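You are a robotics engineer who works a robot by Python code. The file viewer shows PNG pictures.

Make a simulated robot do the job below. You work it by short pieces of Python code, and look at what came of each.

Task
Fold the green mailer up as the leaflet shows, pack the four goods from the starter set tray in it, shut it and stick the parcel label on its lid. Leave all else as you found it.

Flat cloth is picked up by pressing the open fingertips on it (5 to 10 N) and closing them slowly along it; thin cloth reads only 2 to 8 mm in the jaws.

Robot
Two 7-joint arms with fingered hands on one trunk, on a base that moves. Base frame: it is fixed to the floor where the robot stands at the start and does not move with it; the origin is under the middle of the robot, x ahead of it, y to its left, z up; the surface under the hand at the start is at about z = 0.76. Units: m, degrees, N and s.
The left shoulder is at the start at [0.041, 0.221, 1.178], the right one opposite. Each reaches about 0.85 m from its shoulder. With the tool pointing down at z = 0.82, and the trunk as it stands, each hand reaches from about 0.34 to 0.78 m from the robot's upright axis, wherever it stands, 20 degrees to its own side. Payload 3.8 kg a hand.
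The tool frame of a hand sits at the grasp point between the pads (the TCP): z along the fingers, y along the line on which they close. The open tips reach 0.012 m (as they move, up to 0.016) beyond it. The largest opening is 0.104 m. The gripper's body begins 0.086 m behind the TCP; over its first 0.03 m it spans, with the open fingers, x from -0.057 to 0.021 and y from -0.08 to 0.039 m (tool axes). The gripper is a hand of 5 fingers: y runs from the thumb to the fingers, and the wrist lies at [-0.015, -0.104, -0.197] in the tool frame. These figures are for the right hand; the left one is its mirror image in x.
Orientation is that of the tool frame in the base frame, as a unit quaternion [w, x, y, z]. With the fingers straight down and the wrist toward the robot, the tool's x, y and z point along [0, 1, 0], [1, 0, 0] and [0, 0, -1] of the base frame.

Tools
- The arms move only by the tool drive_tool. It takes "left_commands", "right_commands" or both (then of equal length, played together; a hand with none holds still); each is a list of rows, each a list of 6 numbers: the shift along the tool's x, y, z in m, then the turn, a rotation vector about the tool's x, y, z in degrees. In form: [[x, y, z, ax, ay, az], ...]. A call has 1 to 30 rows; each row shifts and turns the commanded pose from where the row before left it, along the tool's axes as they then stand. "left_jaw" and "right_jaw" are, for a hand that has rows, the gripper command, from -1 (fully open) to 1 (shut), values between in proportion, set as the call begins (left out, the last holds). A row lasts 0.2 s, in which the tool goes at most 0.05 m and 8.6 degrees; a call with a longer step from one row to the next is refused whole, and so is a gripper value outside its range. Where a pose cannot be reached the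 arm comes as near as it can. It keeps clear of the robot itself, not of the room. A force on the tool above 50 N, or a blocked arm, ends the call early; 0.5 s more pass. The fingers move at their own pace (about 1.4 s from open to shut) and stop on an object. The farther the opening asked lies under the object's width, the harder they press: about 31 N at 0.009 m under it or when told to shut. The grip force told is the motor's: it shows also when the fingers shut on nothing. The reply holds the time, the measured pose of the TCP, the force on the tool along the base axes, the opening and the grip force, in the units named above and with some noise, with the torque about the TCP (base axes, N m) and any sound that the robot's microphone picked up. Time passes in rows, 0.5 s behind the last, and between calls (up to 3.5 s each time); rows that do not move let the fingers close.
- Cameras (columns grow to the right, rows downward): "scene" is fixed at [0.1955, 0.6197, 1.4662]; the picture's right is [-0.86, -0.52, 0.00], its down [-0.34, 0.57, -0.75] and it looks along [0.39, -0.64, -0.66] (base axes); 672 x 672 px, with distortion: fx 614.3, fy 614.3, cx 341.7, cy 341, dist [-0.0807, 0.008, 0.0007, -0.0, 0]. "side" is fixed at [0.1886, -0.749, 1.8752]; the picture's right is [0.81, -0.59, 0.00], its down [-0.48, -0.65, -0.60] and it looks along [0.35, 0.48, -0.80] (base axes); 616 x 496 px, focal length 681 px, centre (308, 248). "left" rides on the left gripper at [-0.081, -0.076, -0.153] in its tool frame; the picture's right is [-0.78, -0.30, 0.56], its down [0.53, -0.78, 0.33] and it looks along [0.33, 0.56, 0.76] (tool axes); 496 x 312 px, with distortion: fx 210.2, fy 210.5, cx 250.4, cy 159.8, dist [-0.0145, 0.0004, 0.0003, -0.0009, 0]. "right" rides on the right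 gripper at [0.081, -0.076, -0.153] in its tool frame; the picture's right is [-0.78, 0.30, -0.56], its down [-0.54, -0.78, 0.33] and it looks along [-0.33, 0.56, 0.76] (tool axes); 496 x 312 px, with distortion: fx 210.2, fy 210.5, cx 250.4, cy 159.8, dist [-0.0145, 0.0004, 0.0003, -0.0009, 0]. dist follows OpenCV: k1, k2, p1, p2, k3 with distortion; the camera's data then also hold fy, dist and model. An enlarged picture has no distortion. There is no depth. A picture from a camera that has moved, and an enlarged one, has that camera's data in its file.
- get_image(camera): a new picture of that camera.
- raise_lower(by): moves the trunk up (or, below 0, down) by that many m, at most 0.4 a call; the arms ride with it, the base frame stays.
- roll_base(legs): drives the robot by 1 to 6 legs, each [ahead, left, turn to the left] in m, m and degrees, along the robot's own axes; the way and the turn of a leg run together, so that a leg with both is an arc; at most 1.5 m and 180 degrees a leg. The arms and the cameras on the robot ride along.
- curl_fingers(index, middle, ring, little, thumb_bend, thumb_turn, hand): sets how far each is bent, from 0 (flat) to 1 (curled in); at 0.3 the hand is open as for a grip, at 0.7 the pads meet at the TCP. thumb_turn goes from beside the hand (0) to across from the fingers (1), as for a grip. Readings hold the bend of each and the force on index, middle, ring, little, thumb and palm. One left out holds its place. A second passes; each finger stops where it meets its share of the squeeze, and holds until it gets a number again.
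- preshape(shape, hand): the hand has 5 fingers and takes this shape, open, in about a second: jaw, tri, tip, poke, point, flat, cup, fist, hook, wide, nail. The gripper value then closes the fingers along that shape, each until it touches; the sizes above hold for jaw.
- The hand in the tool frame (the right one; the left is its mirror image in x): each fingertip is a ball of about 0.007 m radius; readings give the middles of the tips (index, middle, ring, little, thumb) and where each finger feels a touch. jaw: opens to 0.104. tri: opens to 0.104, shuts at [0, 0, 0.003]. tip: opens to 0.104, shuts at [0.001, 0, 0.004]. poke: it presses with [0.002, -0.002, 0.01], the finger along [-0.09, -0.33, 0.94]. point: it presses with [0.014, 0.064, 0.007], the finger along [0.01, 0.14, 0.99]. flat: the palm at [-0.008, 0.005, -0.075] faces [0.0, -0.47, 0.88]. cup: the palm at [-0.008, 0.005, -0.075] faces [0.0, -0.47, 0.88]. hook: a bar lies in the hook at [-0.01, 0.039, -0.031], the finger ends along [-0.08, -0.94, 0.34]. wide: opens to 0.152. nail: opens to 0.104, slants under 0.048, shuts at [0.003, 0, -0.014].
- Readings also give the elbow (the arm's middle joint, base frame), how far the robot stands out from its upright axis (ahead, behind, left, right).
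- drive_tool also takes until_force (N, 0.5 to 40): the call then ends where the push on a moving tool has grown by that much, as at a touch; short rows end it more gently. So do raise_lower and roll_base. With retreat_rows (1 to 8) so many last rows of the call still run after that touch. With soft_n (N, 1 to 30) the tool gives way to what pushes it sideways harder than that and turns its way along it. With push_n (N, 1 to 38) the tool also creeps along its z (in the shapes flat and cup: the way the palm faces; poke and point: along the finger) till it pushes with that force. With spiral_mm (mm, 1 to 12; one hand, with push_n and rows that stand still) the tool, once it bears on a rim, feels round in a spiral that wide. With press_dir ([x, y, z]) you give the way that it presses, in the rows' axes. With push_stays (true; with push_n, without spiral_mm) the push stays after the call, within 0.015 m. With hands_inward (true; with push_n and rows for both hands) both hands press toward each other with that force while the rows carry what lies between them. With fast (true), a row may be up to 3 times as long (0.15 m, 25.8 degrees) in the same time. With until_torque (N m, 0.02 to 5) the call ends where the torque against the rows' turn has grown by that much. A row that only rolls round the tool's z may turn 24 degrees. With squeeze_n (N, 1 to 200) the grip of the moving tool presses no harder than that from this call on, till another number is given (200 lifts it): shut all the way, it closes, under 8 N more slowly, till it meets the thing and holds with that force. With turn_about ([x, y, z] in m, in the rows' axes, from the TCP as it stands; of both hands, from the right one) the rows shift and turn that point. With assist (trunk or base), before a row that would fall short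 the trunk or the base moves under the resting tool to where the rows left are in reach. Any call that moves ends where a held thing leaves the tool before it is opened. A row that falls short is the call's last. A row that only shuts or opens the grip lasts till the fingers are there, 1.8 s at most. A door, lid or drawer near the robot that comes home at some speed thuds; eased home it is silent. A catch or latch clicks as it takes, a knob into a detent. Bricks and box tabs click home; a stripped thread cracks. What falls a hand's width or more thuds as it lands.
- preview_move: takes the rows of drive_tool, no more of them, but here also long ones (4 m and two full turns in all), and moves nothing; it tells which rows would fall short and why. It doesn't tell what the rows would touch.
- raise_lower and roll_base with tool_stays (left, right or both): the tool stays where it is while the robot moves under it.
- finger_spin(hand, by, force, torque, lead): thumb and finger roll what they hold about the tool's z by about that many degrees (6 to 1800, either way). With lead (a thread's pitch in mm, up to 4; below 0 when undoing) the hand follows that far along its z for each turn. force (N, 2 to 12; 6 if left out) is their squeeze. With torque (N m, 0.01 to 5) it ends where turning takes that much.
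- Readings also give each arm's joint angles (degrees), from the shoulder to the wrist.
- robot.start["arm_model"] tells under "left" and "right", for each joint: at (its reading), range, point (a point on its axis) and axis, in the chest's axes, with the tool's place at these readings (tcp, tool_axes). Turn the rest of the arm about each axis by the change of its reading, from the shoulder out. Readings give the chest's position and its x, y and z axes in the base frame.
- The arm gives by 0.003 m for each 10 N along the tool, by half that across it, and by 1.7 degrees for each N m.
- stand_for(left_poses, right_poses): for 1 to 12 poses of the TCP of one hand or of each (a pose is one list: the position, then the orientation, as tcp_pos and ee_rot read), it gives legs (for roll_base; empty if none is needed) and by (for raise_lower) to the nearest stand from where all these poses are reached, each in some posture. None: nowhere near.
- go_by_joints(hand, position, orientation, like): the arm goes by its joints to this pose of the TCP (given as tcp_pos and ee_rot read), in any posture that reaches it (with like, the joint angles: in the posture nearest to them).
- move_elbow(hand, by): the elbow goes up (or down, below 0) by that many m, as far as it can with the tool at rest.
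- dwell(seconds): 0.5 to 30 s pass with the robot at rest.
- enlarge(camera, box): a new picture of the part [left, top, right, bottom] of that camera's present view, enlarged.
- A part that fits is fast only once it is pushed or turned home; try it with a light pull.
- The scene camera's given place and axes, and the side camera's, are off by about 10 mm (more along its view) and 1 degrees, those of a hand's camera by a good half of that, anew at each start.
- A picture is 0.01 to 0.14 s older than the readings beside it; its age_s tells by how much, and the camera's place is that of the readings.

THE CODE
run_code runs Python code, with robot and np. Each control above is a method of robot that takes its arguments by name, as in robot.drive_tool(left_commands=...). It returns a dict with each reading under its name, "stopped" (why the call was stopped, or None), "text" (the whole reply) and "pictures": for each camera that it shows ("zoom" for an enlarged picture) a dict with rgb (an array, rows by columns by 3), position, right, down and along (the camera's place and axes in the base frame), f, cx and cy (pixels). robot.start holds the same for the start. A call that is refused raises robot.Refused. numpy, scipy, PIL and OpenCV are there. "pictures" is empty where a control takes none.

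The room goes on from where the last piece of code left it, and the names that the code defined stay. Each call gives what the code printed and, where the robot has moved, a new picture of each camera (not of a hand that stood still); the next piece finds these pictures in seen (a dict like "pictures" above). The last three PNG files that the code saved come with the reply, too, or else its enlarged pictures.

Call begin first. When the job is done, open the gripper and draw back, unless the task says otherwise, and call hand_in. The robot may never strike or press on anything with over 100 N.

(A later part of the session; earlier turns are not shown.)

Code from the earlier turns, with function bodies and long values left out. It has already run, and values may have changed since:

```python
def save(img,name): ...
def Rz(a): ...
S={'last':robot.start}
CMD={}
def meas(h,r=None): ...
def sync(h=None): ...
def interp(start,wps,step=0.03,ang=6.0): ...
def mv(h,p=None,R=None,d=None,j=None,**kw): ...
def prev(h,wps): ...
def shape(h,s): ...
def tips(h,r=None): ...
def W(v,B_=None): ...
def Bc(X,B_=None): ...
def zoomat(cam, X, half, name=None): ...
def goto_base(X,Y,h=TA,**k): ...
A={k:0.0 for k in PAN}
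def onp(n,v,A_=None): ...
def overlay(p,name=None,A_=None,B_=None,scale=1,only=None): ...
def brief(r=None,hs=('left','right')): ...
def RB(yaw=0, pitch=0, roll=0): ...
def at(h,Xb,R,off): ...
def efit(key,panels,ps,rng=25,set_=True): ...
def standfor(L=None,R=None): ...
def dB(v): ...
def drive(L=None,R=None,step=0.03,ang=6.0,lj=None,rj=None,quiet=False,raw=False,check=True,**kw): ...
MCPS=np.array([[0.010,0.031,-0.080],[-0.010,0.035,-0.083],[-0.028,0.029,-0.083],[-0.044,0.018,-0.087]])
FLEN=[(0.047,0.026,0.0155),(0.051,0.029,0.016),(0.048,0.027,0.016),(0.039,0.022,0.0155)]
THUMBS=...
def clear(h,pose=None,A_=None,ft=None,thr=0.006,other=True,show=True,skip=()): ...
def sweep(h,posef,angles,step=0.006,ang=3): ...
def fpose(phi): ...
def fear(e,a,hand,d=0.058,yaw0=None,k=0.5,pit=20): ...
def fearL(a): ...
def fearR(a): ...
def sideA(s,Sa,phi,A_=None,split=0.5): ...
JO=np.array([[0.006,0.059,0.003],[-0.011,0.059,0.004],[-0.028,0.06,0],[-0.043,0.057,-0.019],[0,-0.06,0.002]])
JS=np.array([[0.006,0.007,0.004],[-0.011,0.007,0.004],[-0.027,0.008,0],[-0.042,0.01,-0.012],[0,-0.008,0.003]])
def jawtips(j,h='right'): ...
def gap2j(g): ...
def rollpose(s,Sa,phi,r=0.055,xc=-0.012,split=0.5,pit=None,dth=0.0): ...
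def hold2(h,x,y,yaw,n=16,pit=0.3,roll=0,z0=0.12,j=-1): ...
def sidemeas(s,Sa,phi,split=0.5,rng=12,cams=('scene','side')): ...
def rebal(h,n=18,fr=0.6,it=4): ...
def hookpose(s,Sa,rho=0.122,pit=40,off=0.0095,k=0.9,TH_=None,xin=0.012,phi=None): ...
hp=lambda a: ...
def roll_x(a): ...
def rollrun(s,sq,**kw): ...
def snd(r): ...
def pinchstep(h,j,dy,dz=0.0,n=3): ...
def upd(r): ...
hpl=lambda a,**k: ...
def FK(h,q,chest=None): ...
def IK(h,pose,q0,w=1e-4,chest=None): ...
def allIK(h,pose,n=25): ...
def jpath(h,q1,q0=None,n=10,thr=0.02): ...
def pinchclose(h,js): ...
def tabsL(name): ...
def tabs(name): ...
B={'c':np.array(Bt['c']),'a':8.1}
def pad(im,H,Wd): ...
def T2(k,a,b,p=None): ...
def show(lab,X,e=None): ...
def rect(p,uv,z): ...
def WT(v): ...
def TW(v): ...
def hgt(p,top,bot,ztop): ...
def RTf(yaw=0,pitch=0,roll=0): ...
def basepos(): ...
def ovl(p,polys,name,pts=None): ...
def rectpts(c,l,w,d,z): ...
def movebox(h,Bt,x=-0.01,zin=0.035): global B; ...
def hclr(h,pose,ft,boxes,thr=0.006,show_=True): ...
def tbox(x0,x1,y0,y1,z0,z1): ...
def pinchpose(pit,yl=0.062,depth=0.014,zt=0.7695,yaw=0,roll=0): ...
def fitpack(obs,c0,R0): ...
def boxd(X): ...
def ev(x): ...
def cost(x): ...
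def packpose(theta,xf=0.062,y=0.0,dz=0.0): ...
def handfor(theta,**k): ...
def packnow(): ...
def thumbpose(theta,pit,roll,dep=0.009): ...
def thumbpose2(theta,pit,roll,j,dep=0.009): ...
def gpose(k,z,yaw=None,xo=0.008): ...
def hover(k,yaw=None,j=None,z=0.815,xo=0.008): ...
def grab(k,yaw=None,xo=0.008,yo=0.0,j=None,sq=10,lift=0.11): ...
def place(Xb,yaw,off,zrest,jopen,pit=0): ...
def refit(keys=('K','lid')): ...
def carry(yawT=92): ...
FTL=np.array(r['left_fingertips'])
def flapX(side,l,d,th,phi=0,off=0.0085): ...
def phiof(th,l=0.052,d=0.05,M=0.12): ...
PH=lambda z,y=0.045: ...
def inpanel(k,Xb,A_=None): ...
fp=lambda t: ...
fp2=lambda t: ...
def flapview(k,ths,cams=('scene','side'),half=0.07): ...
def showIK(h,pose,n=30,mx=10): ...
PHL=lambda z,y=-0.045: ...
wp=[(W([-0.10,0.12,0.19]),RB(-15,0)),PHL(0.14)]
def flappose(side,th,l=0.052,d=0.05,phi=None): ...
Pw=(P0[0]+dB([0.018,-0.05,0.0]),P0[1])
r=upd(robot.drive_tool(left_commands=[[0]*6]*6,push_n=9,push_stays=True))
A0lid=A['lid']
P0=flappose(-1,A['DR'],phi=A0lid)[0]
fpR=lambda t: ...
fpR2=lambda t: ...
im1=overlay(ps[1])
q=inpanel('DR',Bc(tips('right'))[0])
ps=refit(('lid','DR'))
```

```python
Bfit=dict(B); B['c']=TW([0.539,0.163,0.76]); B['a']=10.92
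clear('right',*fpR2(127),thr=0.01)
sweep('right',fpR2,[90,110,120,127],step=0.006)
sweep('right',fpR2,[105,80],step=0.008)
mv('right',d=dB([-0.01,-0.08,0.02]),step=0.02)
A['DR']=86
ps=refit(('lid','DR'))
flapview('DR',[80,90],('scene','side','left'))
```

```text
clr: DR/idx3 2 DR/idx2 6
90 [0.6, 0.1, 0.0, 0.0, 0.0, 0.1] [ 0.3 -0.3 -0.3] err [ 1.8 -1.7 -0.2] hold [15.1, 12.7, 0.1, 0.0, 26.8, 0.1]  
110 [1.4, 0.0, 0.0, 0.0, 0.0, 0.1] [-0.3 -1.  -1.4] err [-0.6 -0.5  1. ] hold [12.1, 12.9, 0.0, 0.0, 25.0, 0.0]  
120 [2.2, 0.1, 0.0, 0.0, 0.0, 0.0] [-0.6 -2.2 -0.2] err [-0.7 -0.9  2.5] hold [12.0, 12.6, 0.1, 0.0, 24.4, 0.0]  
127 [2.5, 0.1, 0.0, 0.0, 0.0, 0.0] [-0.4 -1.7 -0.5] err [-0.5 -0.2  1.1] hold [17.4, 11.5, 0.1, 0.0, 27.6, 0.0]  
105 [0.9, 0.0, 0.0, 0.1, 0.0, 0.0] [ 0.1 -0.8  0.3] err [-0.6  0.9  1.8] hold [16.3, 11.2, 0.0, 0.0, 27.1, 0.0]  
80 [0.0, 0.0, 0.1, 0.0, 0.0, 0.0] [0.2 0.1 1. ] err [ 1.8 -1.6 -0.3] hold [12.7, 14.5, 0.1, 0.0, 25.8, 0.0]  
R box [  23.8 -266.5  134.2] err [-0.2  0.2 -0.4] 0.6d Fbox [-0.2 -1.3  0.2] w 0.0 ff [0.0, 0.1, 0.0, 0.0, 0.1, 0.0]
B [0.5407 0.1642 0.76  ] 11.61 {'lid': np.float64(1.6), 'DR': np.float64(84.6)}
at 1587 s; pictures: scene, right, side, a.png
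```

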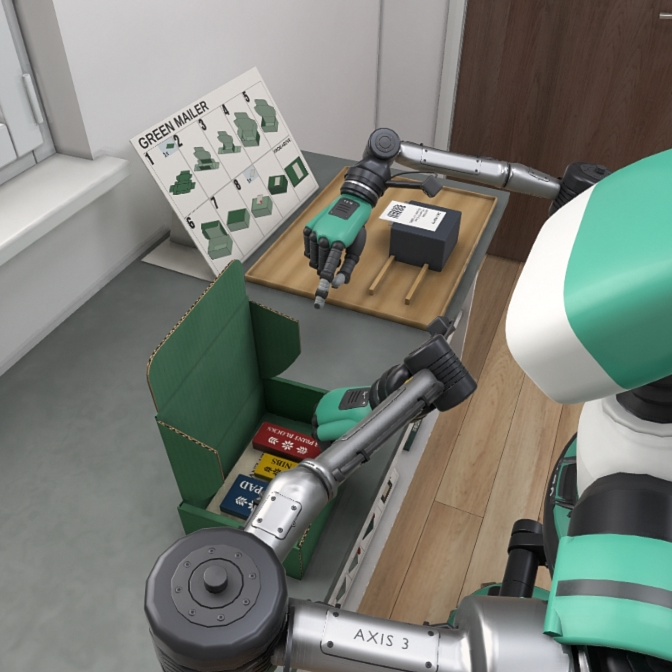

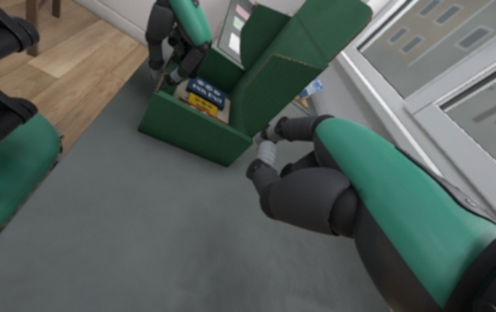

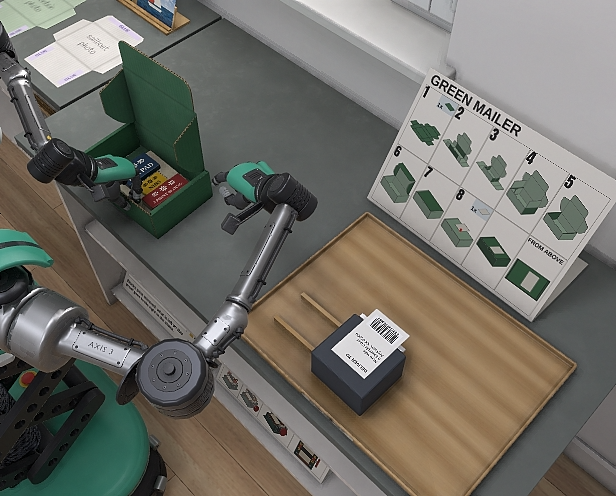

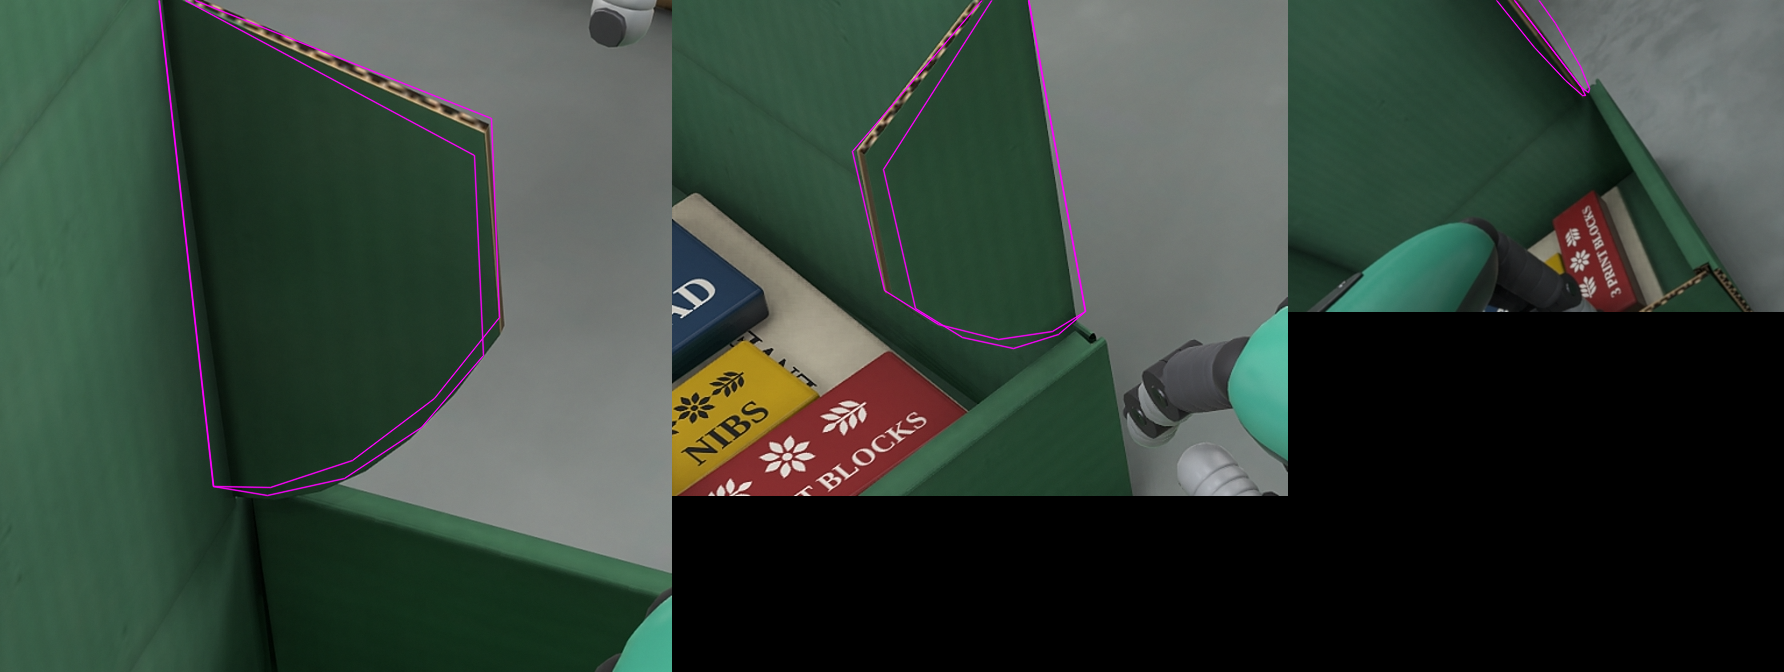

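```python
Bfit=dict(B); B['c']=TW([0.539,0.163,0.76]); B['a']=10.92
drive(R=[fpR2(78)[0]],step=0.02,quiet=True); sync('right')
sweep('right',fpR2,[100,120,127,130.5],step=0.006)
sweep('right',fpR2,[105,80],step=0.008)
mv('right',d=dB([-0.01,-0.08,0.02]),step=0.02)
A['DR']=88
ps=refit(('lid','DR'))
flapview('DR',[80,90],('scene','side','left'))
print(JO,JS,MCPS,FLEN,THUMBS)
```

```text
100 [0.7, 0.0, 0.1, 0.1, 0.0, 0.1] [-0.6 -0.6 -0.3] err [-0.6 -0.4 -1.9] hold [12.7, 12.9, 0.0, 0.1, 25.0, 0.1]  
120 [1.5, 0.0, 0.1, 0.1, 0.0, 0.1] [-0.6 -1.3 -0.5] err [-0.7 -1.   0.9] hold [12.7, 12.8, 0.0, 0.0, 24.4, 0.0]  
127 [2.1, 0.0, 0.1, 0.1, 0.0, 0.0] [-0.9 -2.8  0.6] err [-0.6 -0.4 -1.8] hold [12.7, 12.8, 0.0, 0.0, 24.5, 0.1]  
130.5 [2.2, 0.1, 0.0, 0.0, 0.0, 0.0] [-0.6 -2.3  0.4] err [ 0.6 -0.2 -0.3] hold [12.7, 12.8, 0.0, 0.0, 24.7, 0.1]  
105 [0.5, 0.0, 0.0, 0.1, 0.0, 0.1] [-0.8 -0.5 -0.7] err [ 0.6  1.9 -0.6] hold [12.8, 12.9, 0.0, 0.0, 23.4, 0.0]  
80 [0.1, 0.0, 0.0, 0.0, 0.1, 0.0] [-0.2  0.4  0.5] err [1.1 0.2 0.3] hold [12.7, 12.8, 0.0, 0.0, 22.7, 0.1]  
R box [  23.8 -265.   134.1] err [-0.5  1.6 -0.5] 0.6d Fbox [-1.   0.6  0.4] w 0.0961 ff [0.0, 0.0, 0.0, 0.1, 0.0, 0.1]
B [0.5389 0.1644 0.76  ] 11.6 {'lid': np.float64(0.3), 'DR': np.float64(91.3)}
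[[ 0.006  0.059  0.003]
 [-0.011  0.059  0.004]
 [-0.028  0.06   0.   ]
 [-0.043  0.057 -0.019]
 [ 0.    -0.06   0.002]] [[ 0.006  0.007  0.004]
 [-0.011  0.007  0.004]
 [-0.027  0.008  0.   ]
 [-0.042  0.01  -0.012]
 [ 0.    -0.008  0.003]] [[ 0.01   0.031 -0.08 ]
 [-0.01   0.035 -0.083]
 [-0.028  0.029 -0.083]
 [-0.044  0.018 -0.087]] [(0.047, 0.026, 0.0155), (0.051, 0.029, 0.016), (0.048, 0.027, 0.016), (0.039, 0.022, 0.0155)] [([0, -0.059, 0.002], [0.003, -0.042, -0.05], [0.001, -0.054, -0.017]), ([0, -0.008, 0.003], [0.003, -0.033, -0.047], [0.001, -0.021, -0.015]), ([0, -0.03, 0.003], [0.003, -0.042, -0.05], [0.001, -0.042, -0.015]), ([0.001, -0.028, -0.0147], [0.003, -0.045, -0.05], [0.001, -0.051, -0.02]), ([0.007, 0, -0.039], [0.008, -0.044, -0.05], [0.008, -0.02, -0.025]), ([0.018, 0.034, -0.0275], [0.025, -0.013, -0.057], [0.022, 0.015, -0.033]), ([0.046, 0.054, -0.046], [0.04, 0.003, -0.072], [0.046, 0.035, -0.055]), ([0, -0.083, -0.014], [0.003, -0.045, -0.052], [0.001, -0.068, -0.026])]
at 1597 s; pictures: scene, right, side, a.png
```

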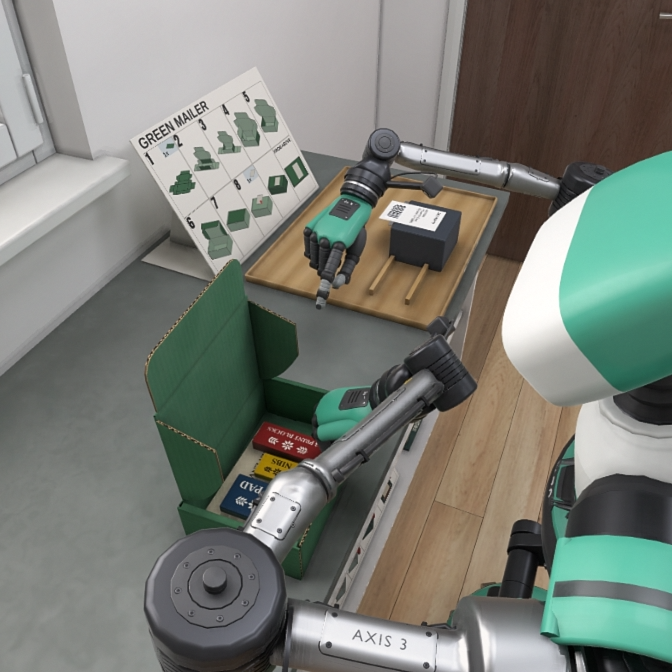

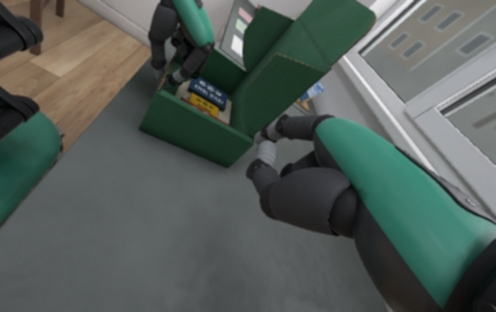

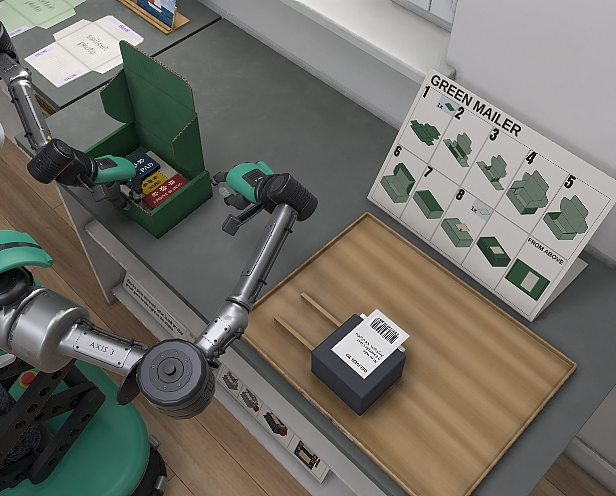

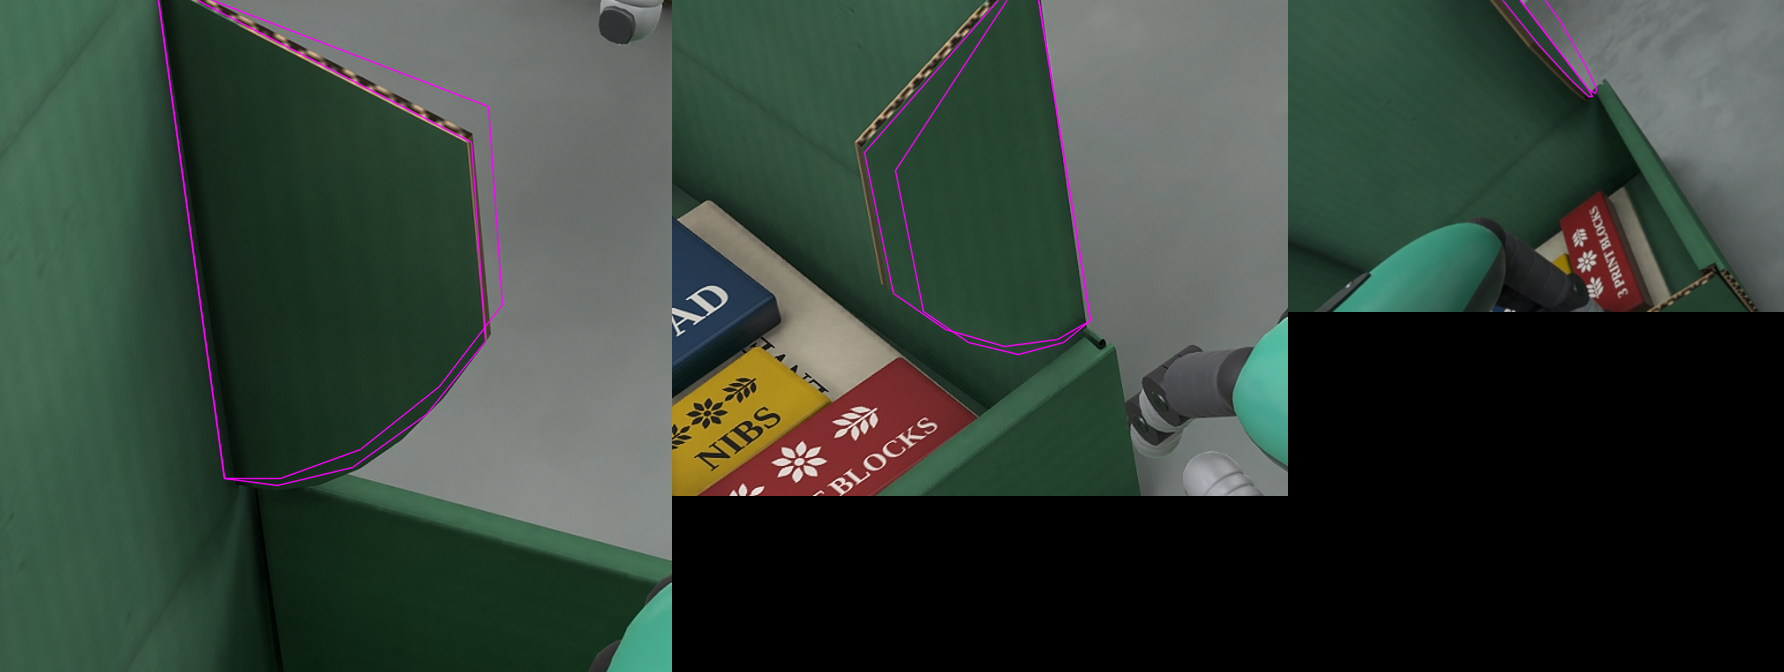

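```python
mv('left',d=[0,0,0.0025],quiet=True)
r=upd(robot.drive_tool(left_commands=[[0]*6]*3,left_jaw=gap2j(0.045))); sync('left')
mv('left',d=[0,0,0.08],step=0.015)
goto_base(-0.05,0.16); sync()
wp=[(W([-0.13,0.14,0.19]),RB(-20,0)),(W([-0.08,0.32,0.2]),RB(-55,5))]
for q in interp(CMD['left'],wp,0.04,8)[::2]: clear('left',q,thr=0.02)
drive(L=wp,step=0.04,ang=8); sync('left')
shape('right','tri')
ps=refit(('lid','DR','tuck','DL'))
def tuckX(phi,th,d,y=0,off=0.0):
    A_=dict(A); A_['lid']=phi; A_['tuck']=th
    return onp('tuck',[0.3005+d,y,0.0015-off],A_),A_
TP=[(0,0,12),(5,6,24),(9,16,36),(11,30,48),(11,45,58),(10,60,67),(8,75,75),(6,90,82)]
def tuckpose(s,d=0.057,y=-0.02):
    phi,th,pit=[np.interp(s,np.arange(len(TP)),[t[i] for t in TP]) for i in range(3)]
    X,A_=tuckX(phi+A0lid,th,d,y); return at('right',X,RB(0,pit),[0,-0.0005,0.0035]),A_
A0lid=A['lid']
FT3=np.array([[0.009,0.008,0.004],[-0.009,0.008,0.004],[-0.0245,-0.0073,-0.0556],[-0.0363,-0.0083,-0.0612],[0,-0.009,0.003]])
for s in range(8):
    P,A_=tuckpose(s); print(s,np.round(Bc(P[0]),3),end=''); clear('right',P,A_,FT3,thr=0.01,other=False)
Pup=(tuckpose(0)[0][0]+[0,0,0.04],tuckpose(0)[0][1])
standfor(R=[Pup]+[tuckpose(s)[0] for s in (0,2,4,7)])
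for P in (Pup,tuckpose(3)[0],tuckpose(7)[0]): print('-'); showIK('right',P,mx=5)
print(S['last']['right_joint angles'])
```

```text
L box [-75.8 -44.1 132.8] err [-0.2  1.3 -2.8] 0.1d Fbox [-1.   0.1 -0.7] w 0.0293 ff [0.0, 0.0, 0.0, 0.0, 0.1, 0.1]
base [-0.0728, 0.151, 8.3] None
   clr: 
   clr: 
   clr: 
   clr: 
   clr: 
L box [-78.  319.  199.3] err [ 2.2 -0.6 -0.7] 0.1d Fbox [ 0.7  0.7 -0.3] w 0.0293 ff [0.1, 0.0, 0.0, 0.0, 0.1, 0.0]
right tri bend [0.31, 0.32, 0.97, 0.97, 0.34, 0.97] tips [[0.0092, 0.0571, 0.0035], [-0.0088, 0.0561, 0.004], [-0.0249, -0.0095, -0.0579], [-0.0371, -0.0092, -0.0631], [0.0011, -0.0562, 0.0021]]
B [0.5382 0.165  0.76  ] 11.87 {'lid': np.float64(0.0), 'DR': np.float64(90.4), 'tuck': np.float64(0.3), 'DL': np.float64(91.0)}
0 [ 0.082 -0.02   0.286]   clr: tuck/th3 -1 tuck/mid3 -0 tuck/idx3 -0 tuck/idx2 5 tuck/mid2 9
1 [ 0.057 -0.02   0.285]   clr: tuck/th3 -1 tuck/mid3 -0 tuck/idx3 -0 tuck/idx2 5 tuck/mid2 8
2 [ 0.033 -0.02   0.279]   clr: tuck/th3 -1 tuck/idx3 -0 tuck/mid3 -0 tuck/idx2 5 tuck/mid2 9
3 [ 0.014 -0.02   0.27 ]   clr: tuck/th3 -1 tuck/mid3 -0 tuck/idx3 -0 tuck/idx2 6 tuck/mid2 10
4 [ 0.003 -0.02   0.258]   clr: tuck/th3 -1 tuck/idx3 -0 tuck/mid3 -0 tuck/idx2 7
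5 [-0.001 -0.02   0.246]   clr: tuck/th3 -1 tuck/mid3 -0 tuck/idx3 -0 tuck/idx2 8
6 [ 0.001 -0.02   0.234]   clr: tuck/th3 -1 tuck/mid3 -0 tuck/idx3 -0 tuck/idx2 9
7 [ 0.005 -0.02   0.221]   clr: tuck/th3 -1 tuck/idx3 -1 tuck/mid3 -1 tuck/th2 10 tuck/idx2 10
{'text': 'legs: [[0.075, 0.0, 0.0]]\nby: 0.0', 'legs': [[0.075, 0.0, 0.0]], 'by': 0.0}
-
   [ 133.   19.  -84.   75. -110.   80. -127.] m 35 elb [ 0.3  -0.13  1.14]
   [ 125.   17.  -71.   75. -120.   87. -130.] m 28 elb [ 0.32 -0.12  1.1 ]
   [123.  17. -69.  75.  58. -88.  49.] m 27 elb [ 0.32 -0.12  1.1 ]
   [122.  16. -67.  75.  56. -89.  48.] m 26 elb [ 0.32 -0.11  1.09]
   [ 148.   18. -105.   75.  -93.   68. -125.] m 22 elb [ 0.27 -0.12  1.19]
-
   [100.  34. -70. 123.   9. -87.  73.] m 21 elb [ 0.31 -0.2   0.99]
   [ 90.  30. -60. 123.   4. -88.  64.] m 21 elb [ 0.31 -0.18  0.94]
   [ 86.  28. -57. 123.   2. -88.  61.] m 21 elb [ 0.3  -0.17  0.93]
   [ 84.  26. -55. 123.   0. -88.  59.] m 21 elb [ 0.3  -0.17  0.92]
   [ 65.   9. -38. 123. -14. -86.  36.] m 21 elb [ 0.28 -0.09  0.83]
-
   [ 80.  36. -83. 122. -53. -79.  92.] m 22 elb [ 0.27 -0.21  0.9 ]
   [ 78.  36. -81. 122. -54. -78.  91.] m 22 elb [ 0.27 -0.21  0.89]
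   [ 64.  33. -67. 122. -60. -69.  85.] m 22 elb [ 0.24 -0.19  0.84]
   [ 71.  35. -75. 122. 123.  74. -92.] m 22 elb [ 0.26 -0.2   0.87]
   [ 54.  28. -58. 122. -64. -62.  80.] m 22 elb [ 0.22 -0.17  0.81]
[96.1, 74.3, -69.3, 95.9, 134.1, -72.9, -63.6]
at 1607 s; pictures: scene, right, left, side, 2055_zoom.png, 2056_zoom.png
```

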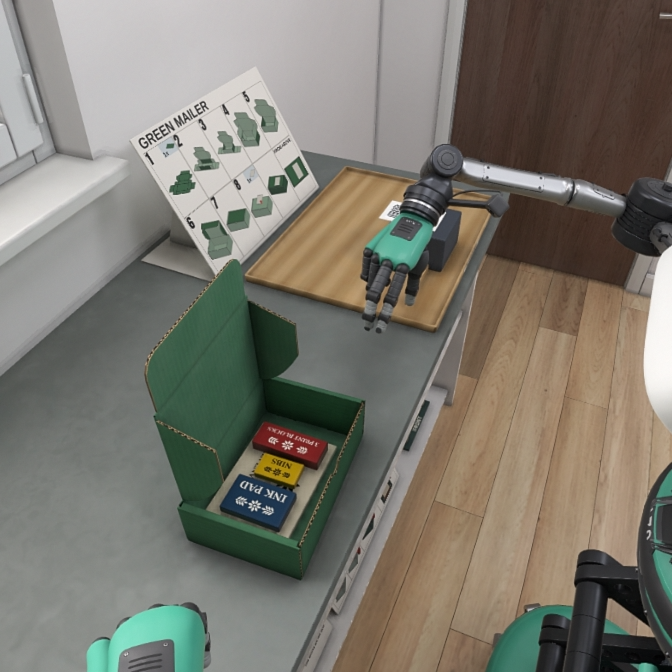

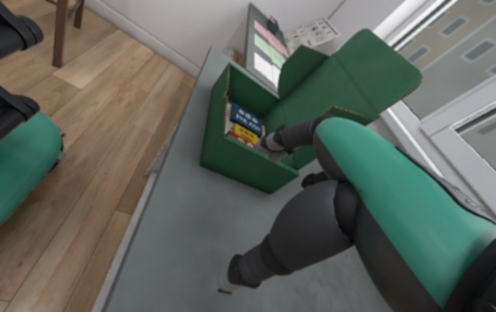

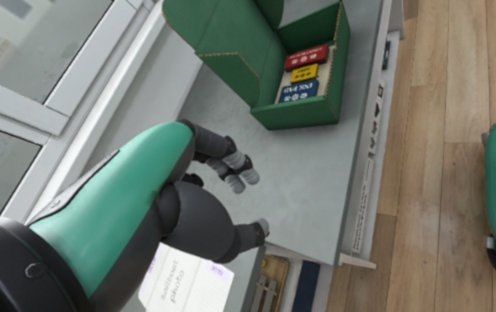

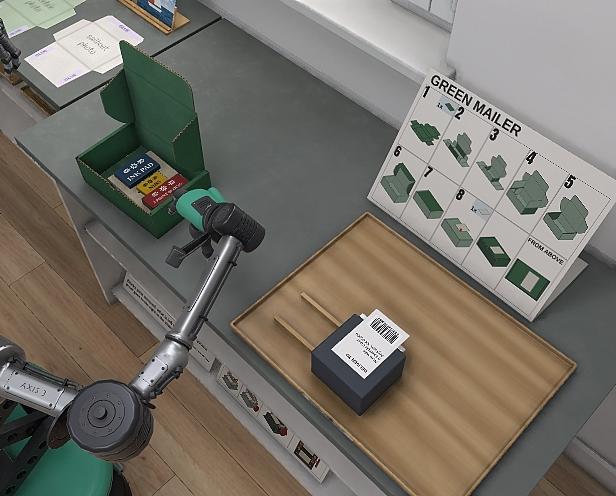

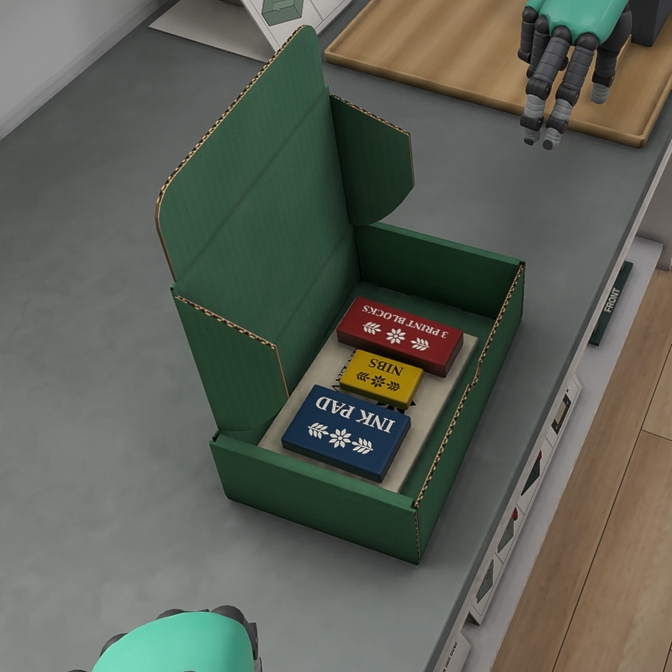

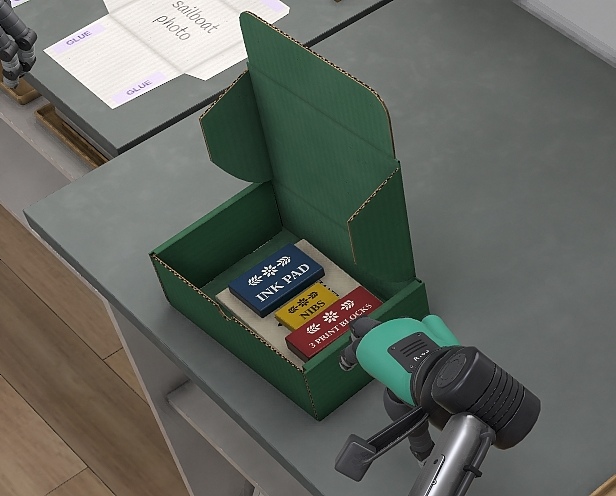

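```python
wp=[(W([-0.06,-0.24,0.28]),RB(50,15)),(W([-0.02,-0.1,0.345]),RB(15,12)),Pup]
for q in interp(CMD['right'],wp,0.04,8)[::2]: clear('right',q,thr=0.02)
print(prev('right',interp(CMD['right'],wp,0.08,15)+[tuckpose(s)[0] for s in range(8)]).split('\n')[0][:400])
drive(R=wp,rj=gap2j(0.05),step=0.035,ang=7); sync('right')
drive(R=[Pup],step=0.01)
drive(R=[tuckpose(0)[0]],step=0.008,until_force=2)
print(S['last']['right_joint angles'],WT(S['last']['right_elbow']),np.round(Bc(tips('right')),4))
ims=[zoomat(c,CMD['right'][0],0.07)['rgb'] for c in ('scene','side','right')]
save(np.hstack([pad(i,672,i.shape[1]) for i in ims]),'a.png')
```

```text
clr: 
   clr: 
   clr: 
   clr: 
   clr: 
   clr: 
   clr: 
every row is in reach
R box [ 85.6 -17.7 325.3] err [ 3.   3.  -0.7] 0.2d Fbox [-0.5  0.5 -0.4] w 0.0372 ff [0.0, 0.0, 0.1, 0.0, 0.0, 0.1]
R box [ 82.  -20.6 325.3] err [ 0.  -0.6 -0.7] 0.3d Fbox [-0.7 -0.3  0.1] w 0.0372 ff [0.0, 0.1, 0.0, 0.0, 0.0, 0.1]
R box [ 79.7 -20.8 286.8] err [-2.2 -1.2  0.8] 0.3d Fbox [-0.   0.3 -0.2] w 0.0372 ff [0.0, 0.0, 0.0, 0.0, 0.1, 0.1]
[129.5, 21.9, -83.1, 80.8, 66.6, -79.9, 56.8] [ 0.3115 -0.1394  1.1123] [[ 0.1047 -0.0113  0.2885]
 [ 0.104  -0.03    0.2892]
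 [ 0.061  -0.046   0.3388]
 [ 0.0592 -0.058   0.3459]
 [ 0.0561 -0.0204  0.2791]]
at 1614 s; pictures: scene, right, side, a.png
```

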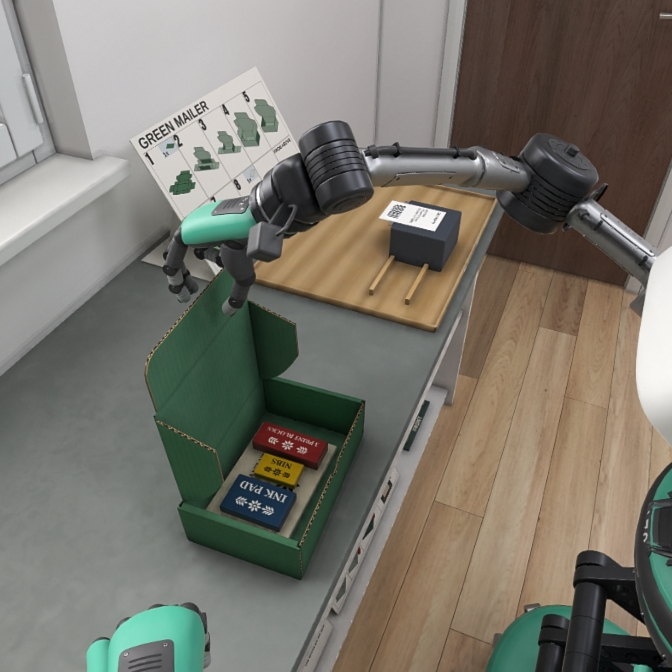

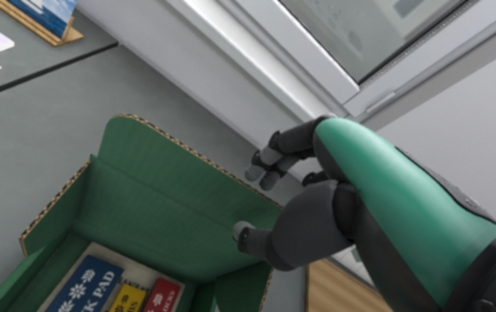

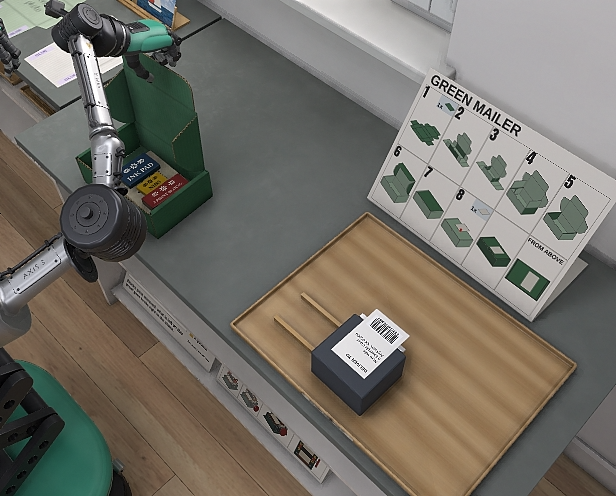

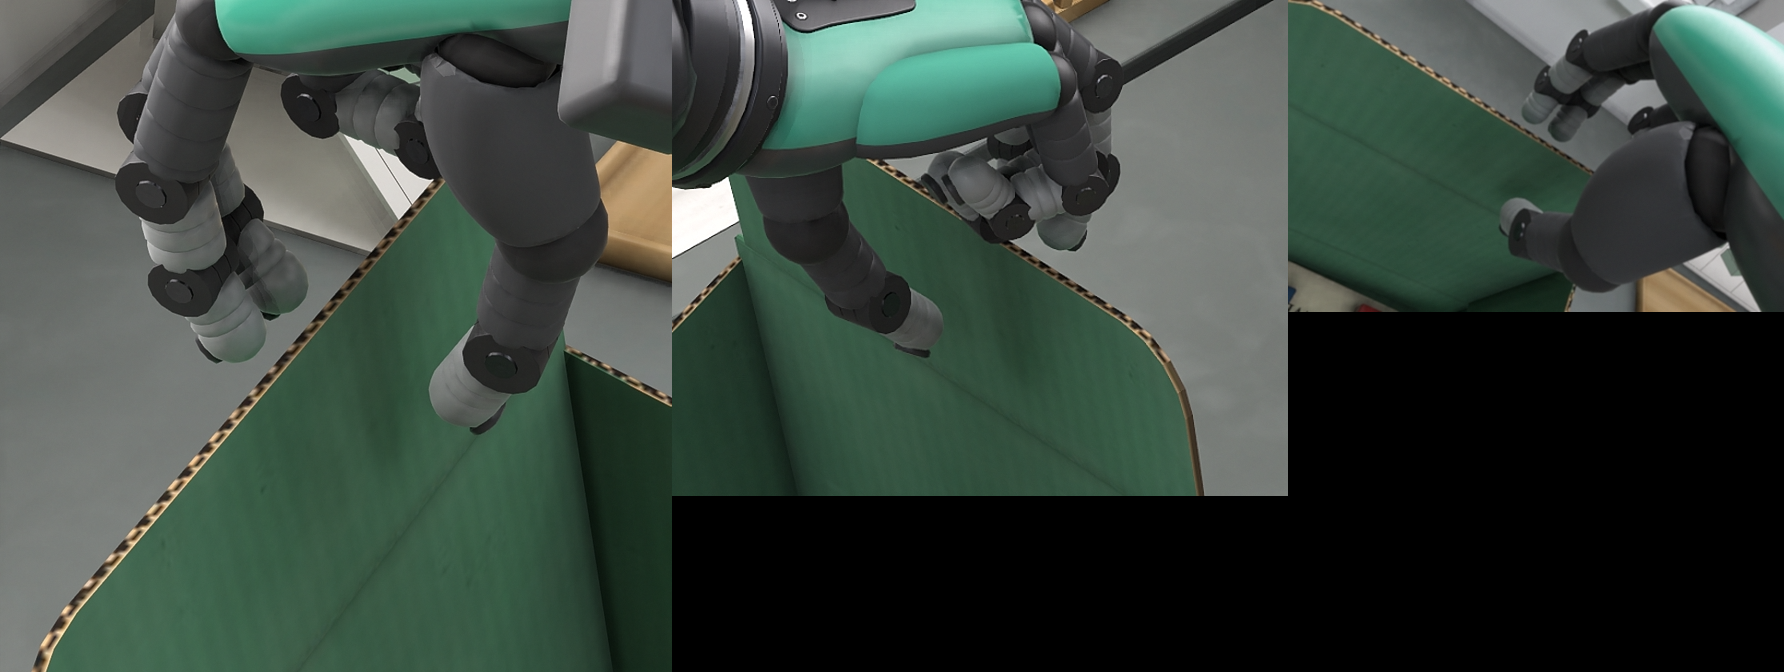

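```python
r=upd(robot.drive_tool(right_commands=[[0]*6]*7,right_jaw=1.0,squeeze_n=10)); brief(r,('right',)); print(r.get('right_touch'))
def tsweep(ss):
    for s in ss:
        r=drive(R=[tuckpose(s)[0]],step=0.005,ang=3,quiet=True)
        print(s,r['right_finger forces'],'F',np.round(np.array(r['right_force'])@Rz(B['a']),1),'w',r['right_width'],'err',np.round((meas('right',r)[0]-CMD['right'][0])@Rz(B['a'])*1000,1),r['stopped'] or '')
        if r['stopped']: break
tsweep([0.5,1,1.5,2,2.5,3])
A['lid']=11;A['tuck']=30
ps=refit(('lid','tuck')); print(S['last'].get('right_touch'))
save(np.hstack([overlay(ps[0]),pad(overlay(ps[1]),672,616)]),'a.png')
```

```text
R box [ 79.8 -20.8 286.5] err [-2.1 -1.2  0.5] 0.2d Fbox [-0.9 -0.3  0. ] w 0.0012 ff [4.0, 3.4, 0.0, 0.0, 7.7, 0.1]
[[0.008, -0.0016, 0.0028], [-0.0087, -0.0005, 0.0021], None, None, [0.0002, -0.0045, 0.0031]]
0.5 [4.5, 3.8, 0.0, 0.0, 7.9, 0.1] F [0.4 0.1 0.8] w 0.0012 err [-2.5 -1.3 -0.5] 
1 [4.7, 4.0, 0.0, 0.1, 8.2, 0.0] F [-0.6  0.7  1.2] w 0.0011 err [-2.3 -1.  -0.1] 
1.5 [4.2, 4.2, 0.0, 0.0, 7.9, 0.0] F [0.8 0.1 0.6] w 0.0011 err [-3.7 -1.4  0.3] 
2 [4.7, 4.4, 0.0, 0.0, 8.3, 0.1] F [0.4 0.6 1.9] w 0.0012 err [-2.5 -1.8  0.8] 
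2.5 [5.2, 4.8, 0.0, 0.1, 9.1, 0.0] F [-0.9 -1.   4.7] w 0.0012 err [-2.4 -0.5  3.3] 
3 [6.2, 4.9, 0.0, 0.0, 9.8, 0.0] F [-2.2 -1.5  7.9] w 0.0005 err [-4.6 -1.5  4.1] 
B [0.5374 0.1649 0.76  ] 11.42 {'lid': np.float64(17.9), 'tuck': np.float64(9.4)}
[[0.0092, 0.0015, 0.0012], [-0.0091, 0.0006, 0.0019], None, None, [0.0002, -0.0026, 0.0038]]
at 1624 s; pictures: scene, right, side, a.png
```

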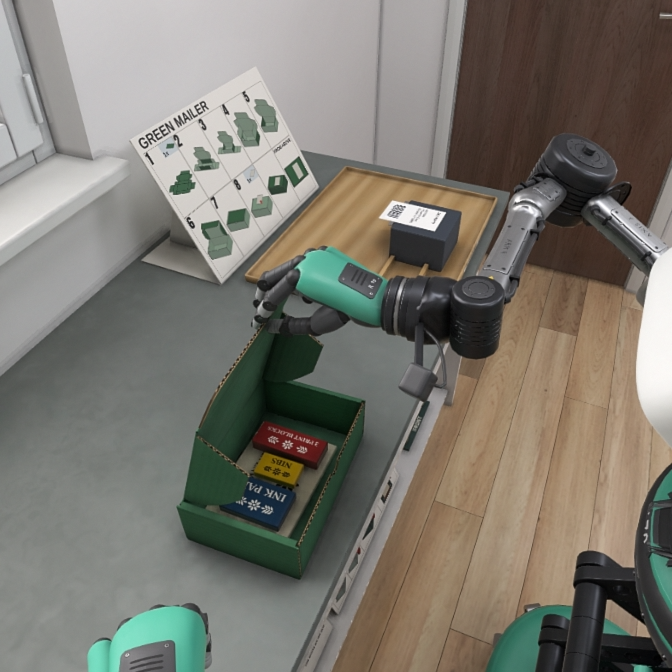

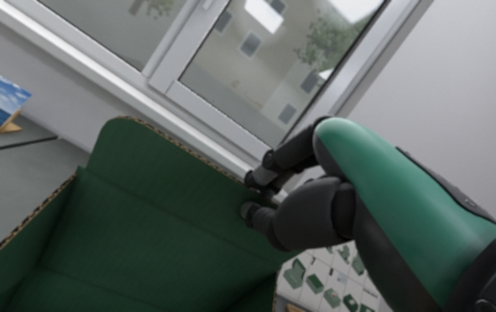

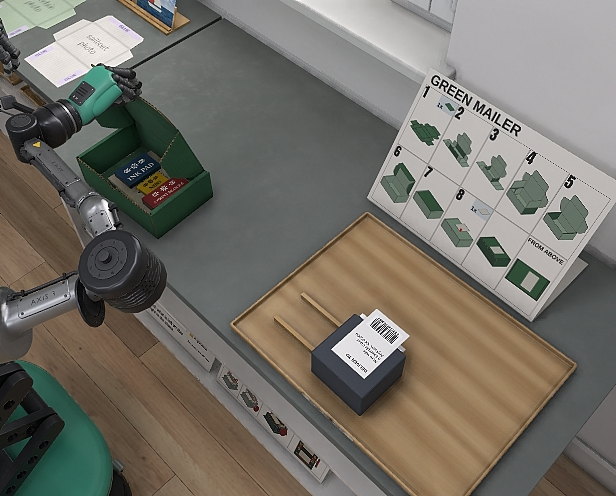

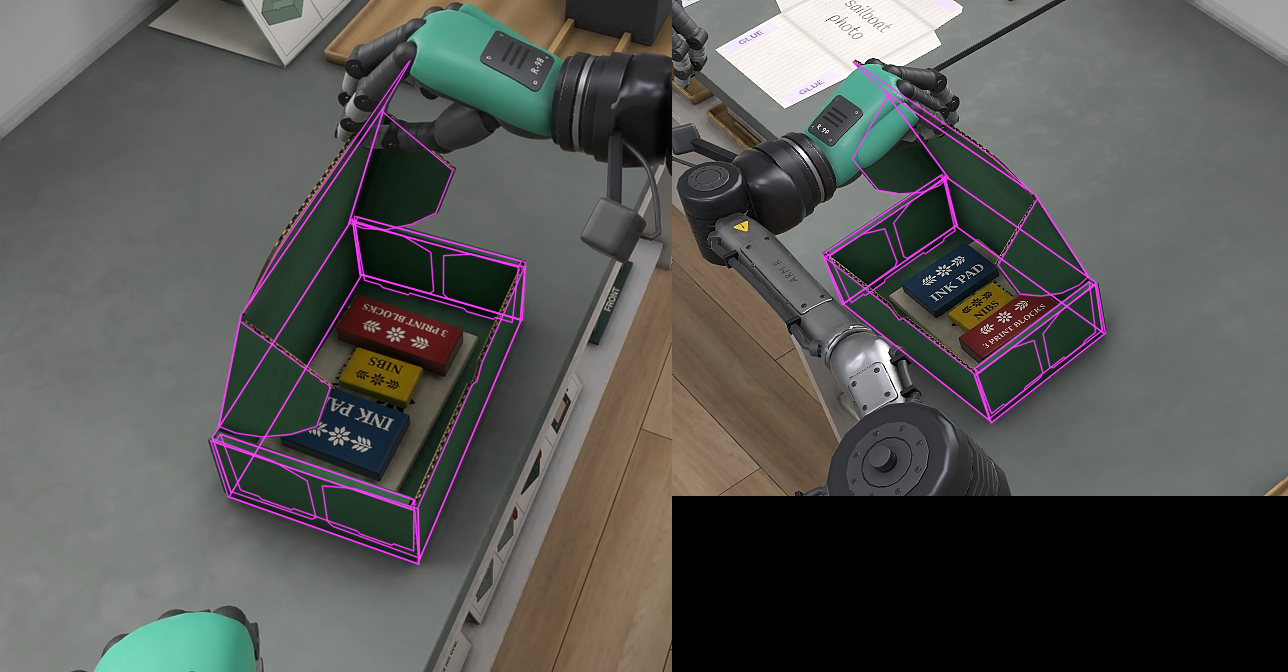

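```python
r=upd(robot.drive_tool(right_commands=[[0]*6]*3,right_jaw=1.0,squeeze_n=18)); brief(r,('right',)); print(r.get('right_touch'))
P=CMD['right']
for dz in (0.003,0.006,0.009):
    r=drive(R=[(P[0]+dB([0,0,-dz]),RB(0,48+dz*800))],step=0.003,ang=2,quiet=True)
    print(dz,r['right_finger forces'],'F',np.round(np.array(r['right_force'])@Rz(B['a']),1),'w',r['right_width'],'err',np.round((meas('right',r)[0]-CMD['right'][0])@Rz(B['a'])*1000,1),r['stopped'] or '')
A['lid']=12;A['tuck']=30
ps=refit(('lid','tuck')); print(S['last'].get('right_touch'))
save(np.hstack([overlay(ps[0]),pad(overlay(ps[1]),672,616)]),'a.png')
```

```text
R box [ 10.2 -21.  273.5] err [-4.2 -2.1  3.7] 0.2d Fbox [-1.8 -0.2  5.6] w 0.0 ff [8.5, 9.7, 0.0, 0.0, 17.0, 0.0]
[[0.0082, 0.0026, 0.0011], [-0.007, 0.0018, 0.0027], None, None, [-0.0006, -0.0016, 0.0036]]
0.003 [12.9, 9.9, 0.0, 0.0, 21.1, 0.0] F [-2.8 -0.1  9.9] w 0.0011 err [-4.9 -0.3  5.7] 
0.006 [12.0, 11.2, 0.0, 0.0, 20.7, 0.0] F [-3.8 -0.9 11.1] w 0.0001 err [-5.  -1.4  7. ] 
0.009 [12.8, 10.9, 0.0, 0.0, 19.7, 0.0] F [-3.7 -2.1 12.9] w 0.0001 err [-5.7 -0.1  8.3] 
B [0.5387 0.1656 0.76  ] 11.07 {'lid': np.float64(16.3), 'tuck': np.float64(37.1)}
[[0.0103, 0.0014, 0.001], [-0.0069, 0.0017, 0.0026], None, None, [0.0, -0.0021, 0.0024]]
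at 1628 s; pictures: scene, right, side, a.png
```

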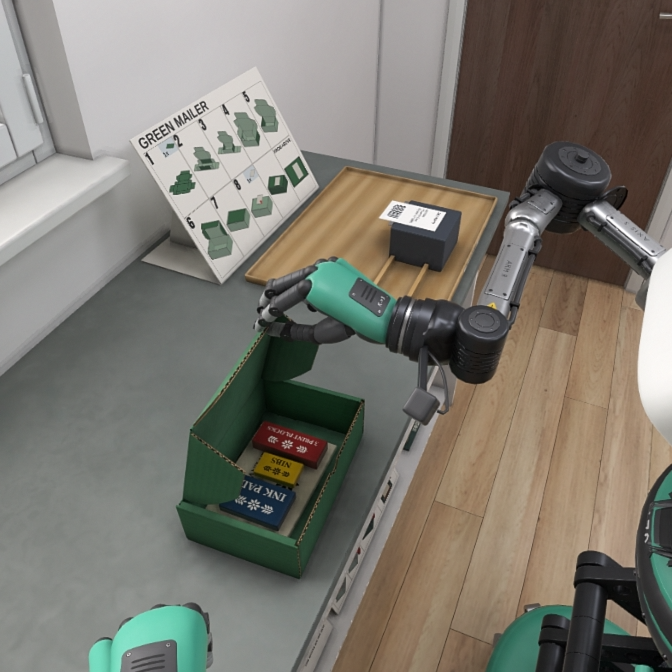

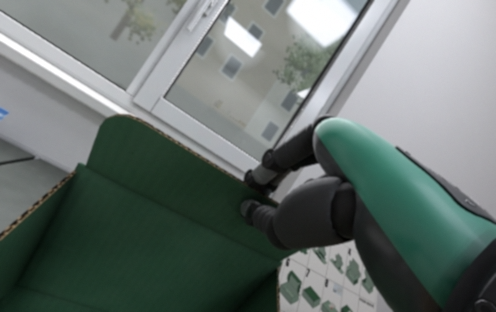

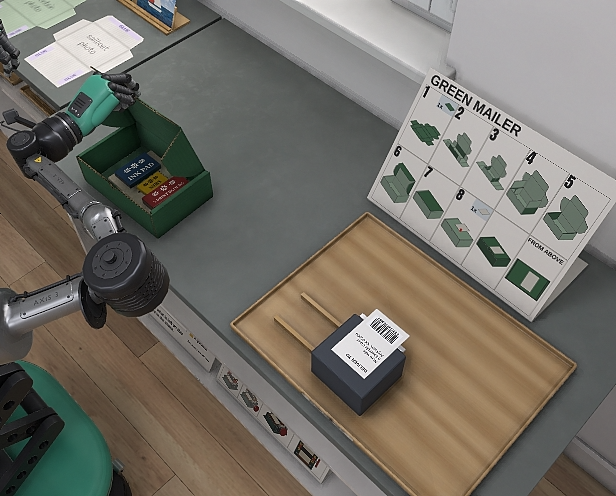

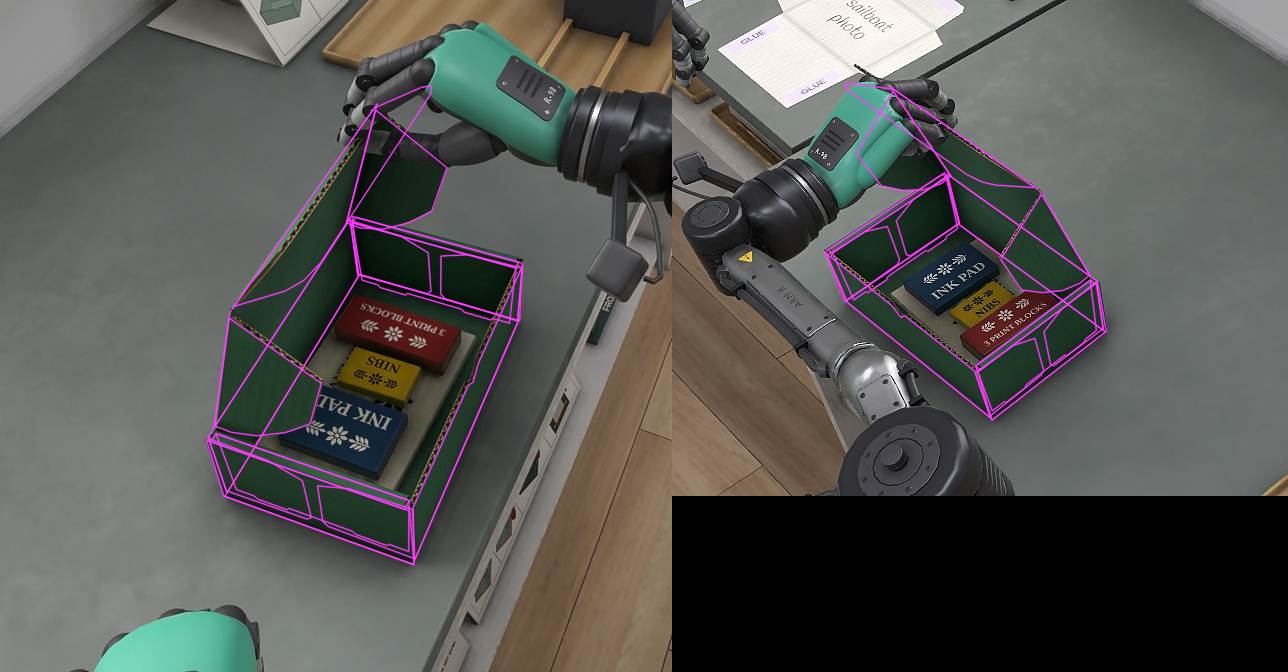

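```python
P=CMD['right']
for i,dz in enumerate((0.003,0.006,0.009,0.012)):
    r=drive(R=[(P[0]+dB([-0.0005*i,0,-dz]),RB(0,56+dz*700))],step=0.003,ang=2,quiet=True)
    F=np.array(r['right_force'])@Rz(B['a'])
    print(dz,r['right_finger forces'],'F',np.round(F,1),'w',r['right_width'],'pos',np.round(Bc(meas('right',r)[0])*1000,1),'err',np.round((meas('right',r)[0]-CMD['right'][0])@Rz(B['a'])*1000,1),r['stopped'] or '')
    if np.linalg.norm(F)>19: break
ps=[zoomat(c,W([0.03,0,0.2]),0.16) for c in ('scene','side')]
A['lid']=14;A['tuck']=35
efit('lid',['DL','DR'],ps); efit('tuck',['tuck'],ps)
save(np.hstack([overlay(ps[0],only=('tuck','DL','DR')),pad(overlay(ps[1],only=('tuck','DL','DR')),672,616)]),'a.png')
```

```text
0.003 [12.2, 10.3, 0.1, 0.0, 17.4, 0.1] F [-2.7 -0.4 10.8] w 0.0001 pos [  7.3 -21.3 263.1] err [-6.2 -0.9  5.3] 
0.006 [12.0, 9.4, 0.0, 0.1, 16.2, 0.0] F [-2.  -0.   7.9] w 0.0001 pos [  8.5 -22.1 258.8] err [-4.5 -1.8  4. ] 
0.009 [11.7, 9.2, 0.0, 0.0, 15.7, 0.1] F [-2.2  0.7  7.1] w 0.0001 pos [  8.9 -20.9 256.1] err [-3.6 -0.5  4.3] 
0.012 [11.6, 9.2, 0.0, 0.0, 15.6, 0.0] F [-2.4 -1.   7.5] w 0.0001 pos [  7.3 -21.2 252.6] err [-4.6 -0.8  3.8] 
lid = 12.5 per view [ 9.5 38.5] [0.15 0.18]
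tuck = 43.5 per view [43.5 44. ] [0.29 0.17]
at 1631 s; pictures: scene, right, side, a.png
```

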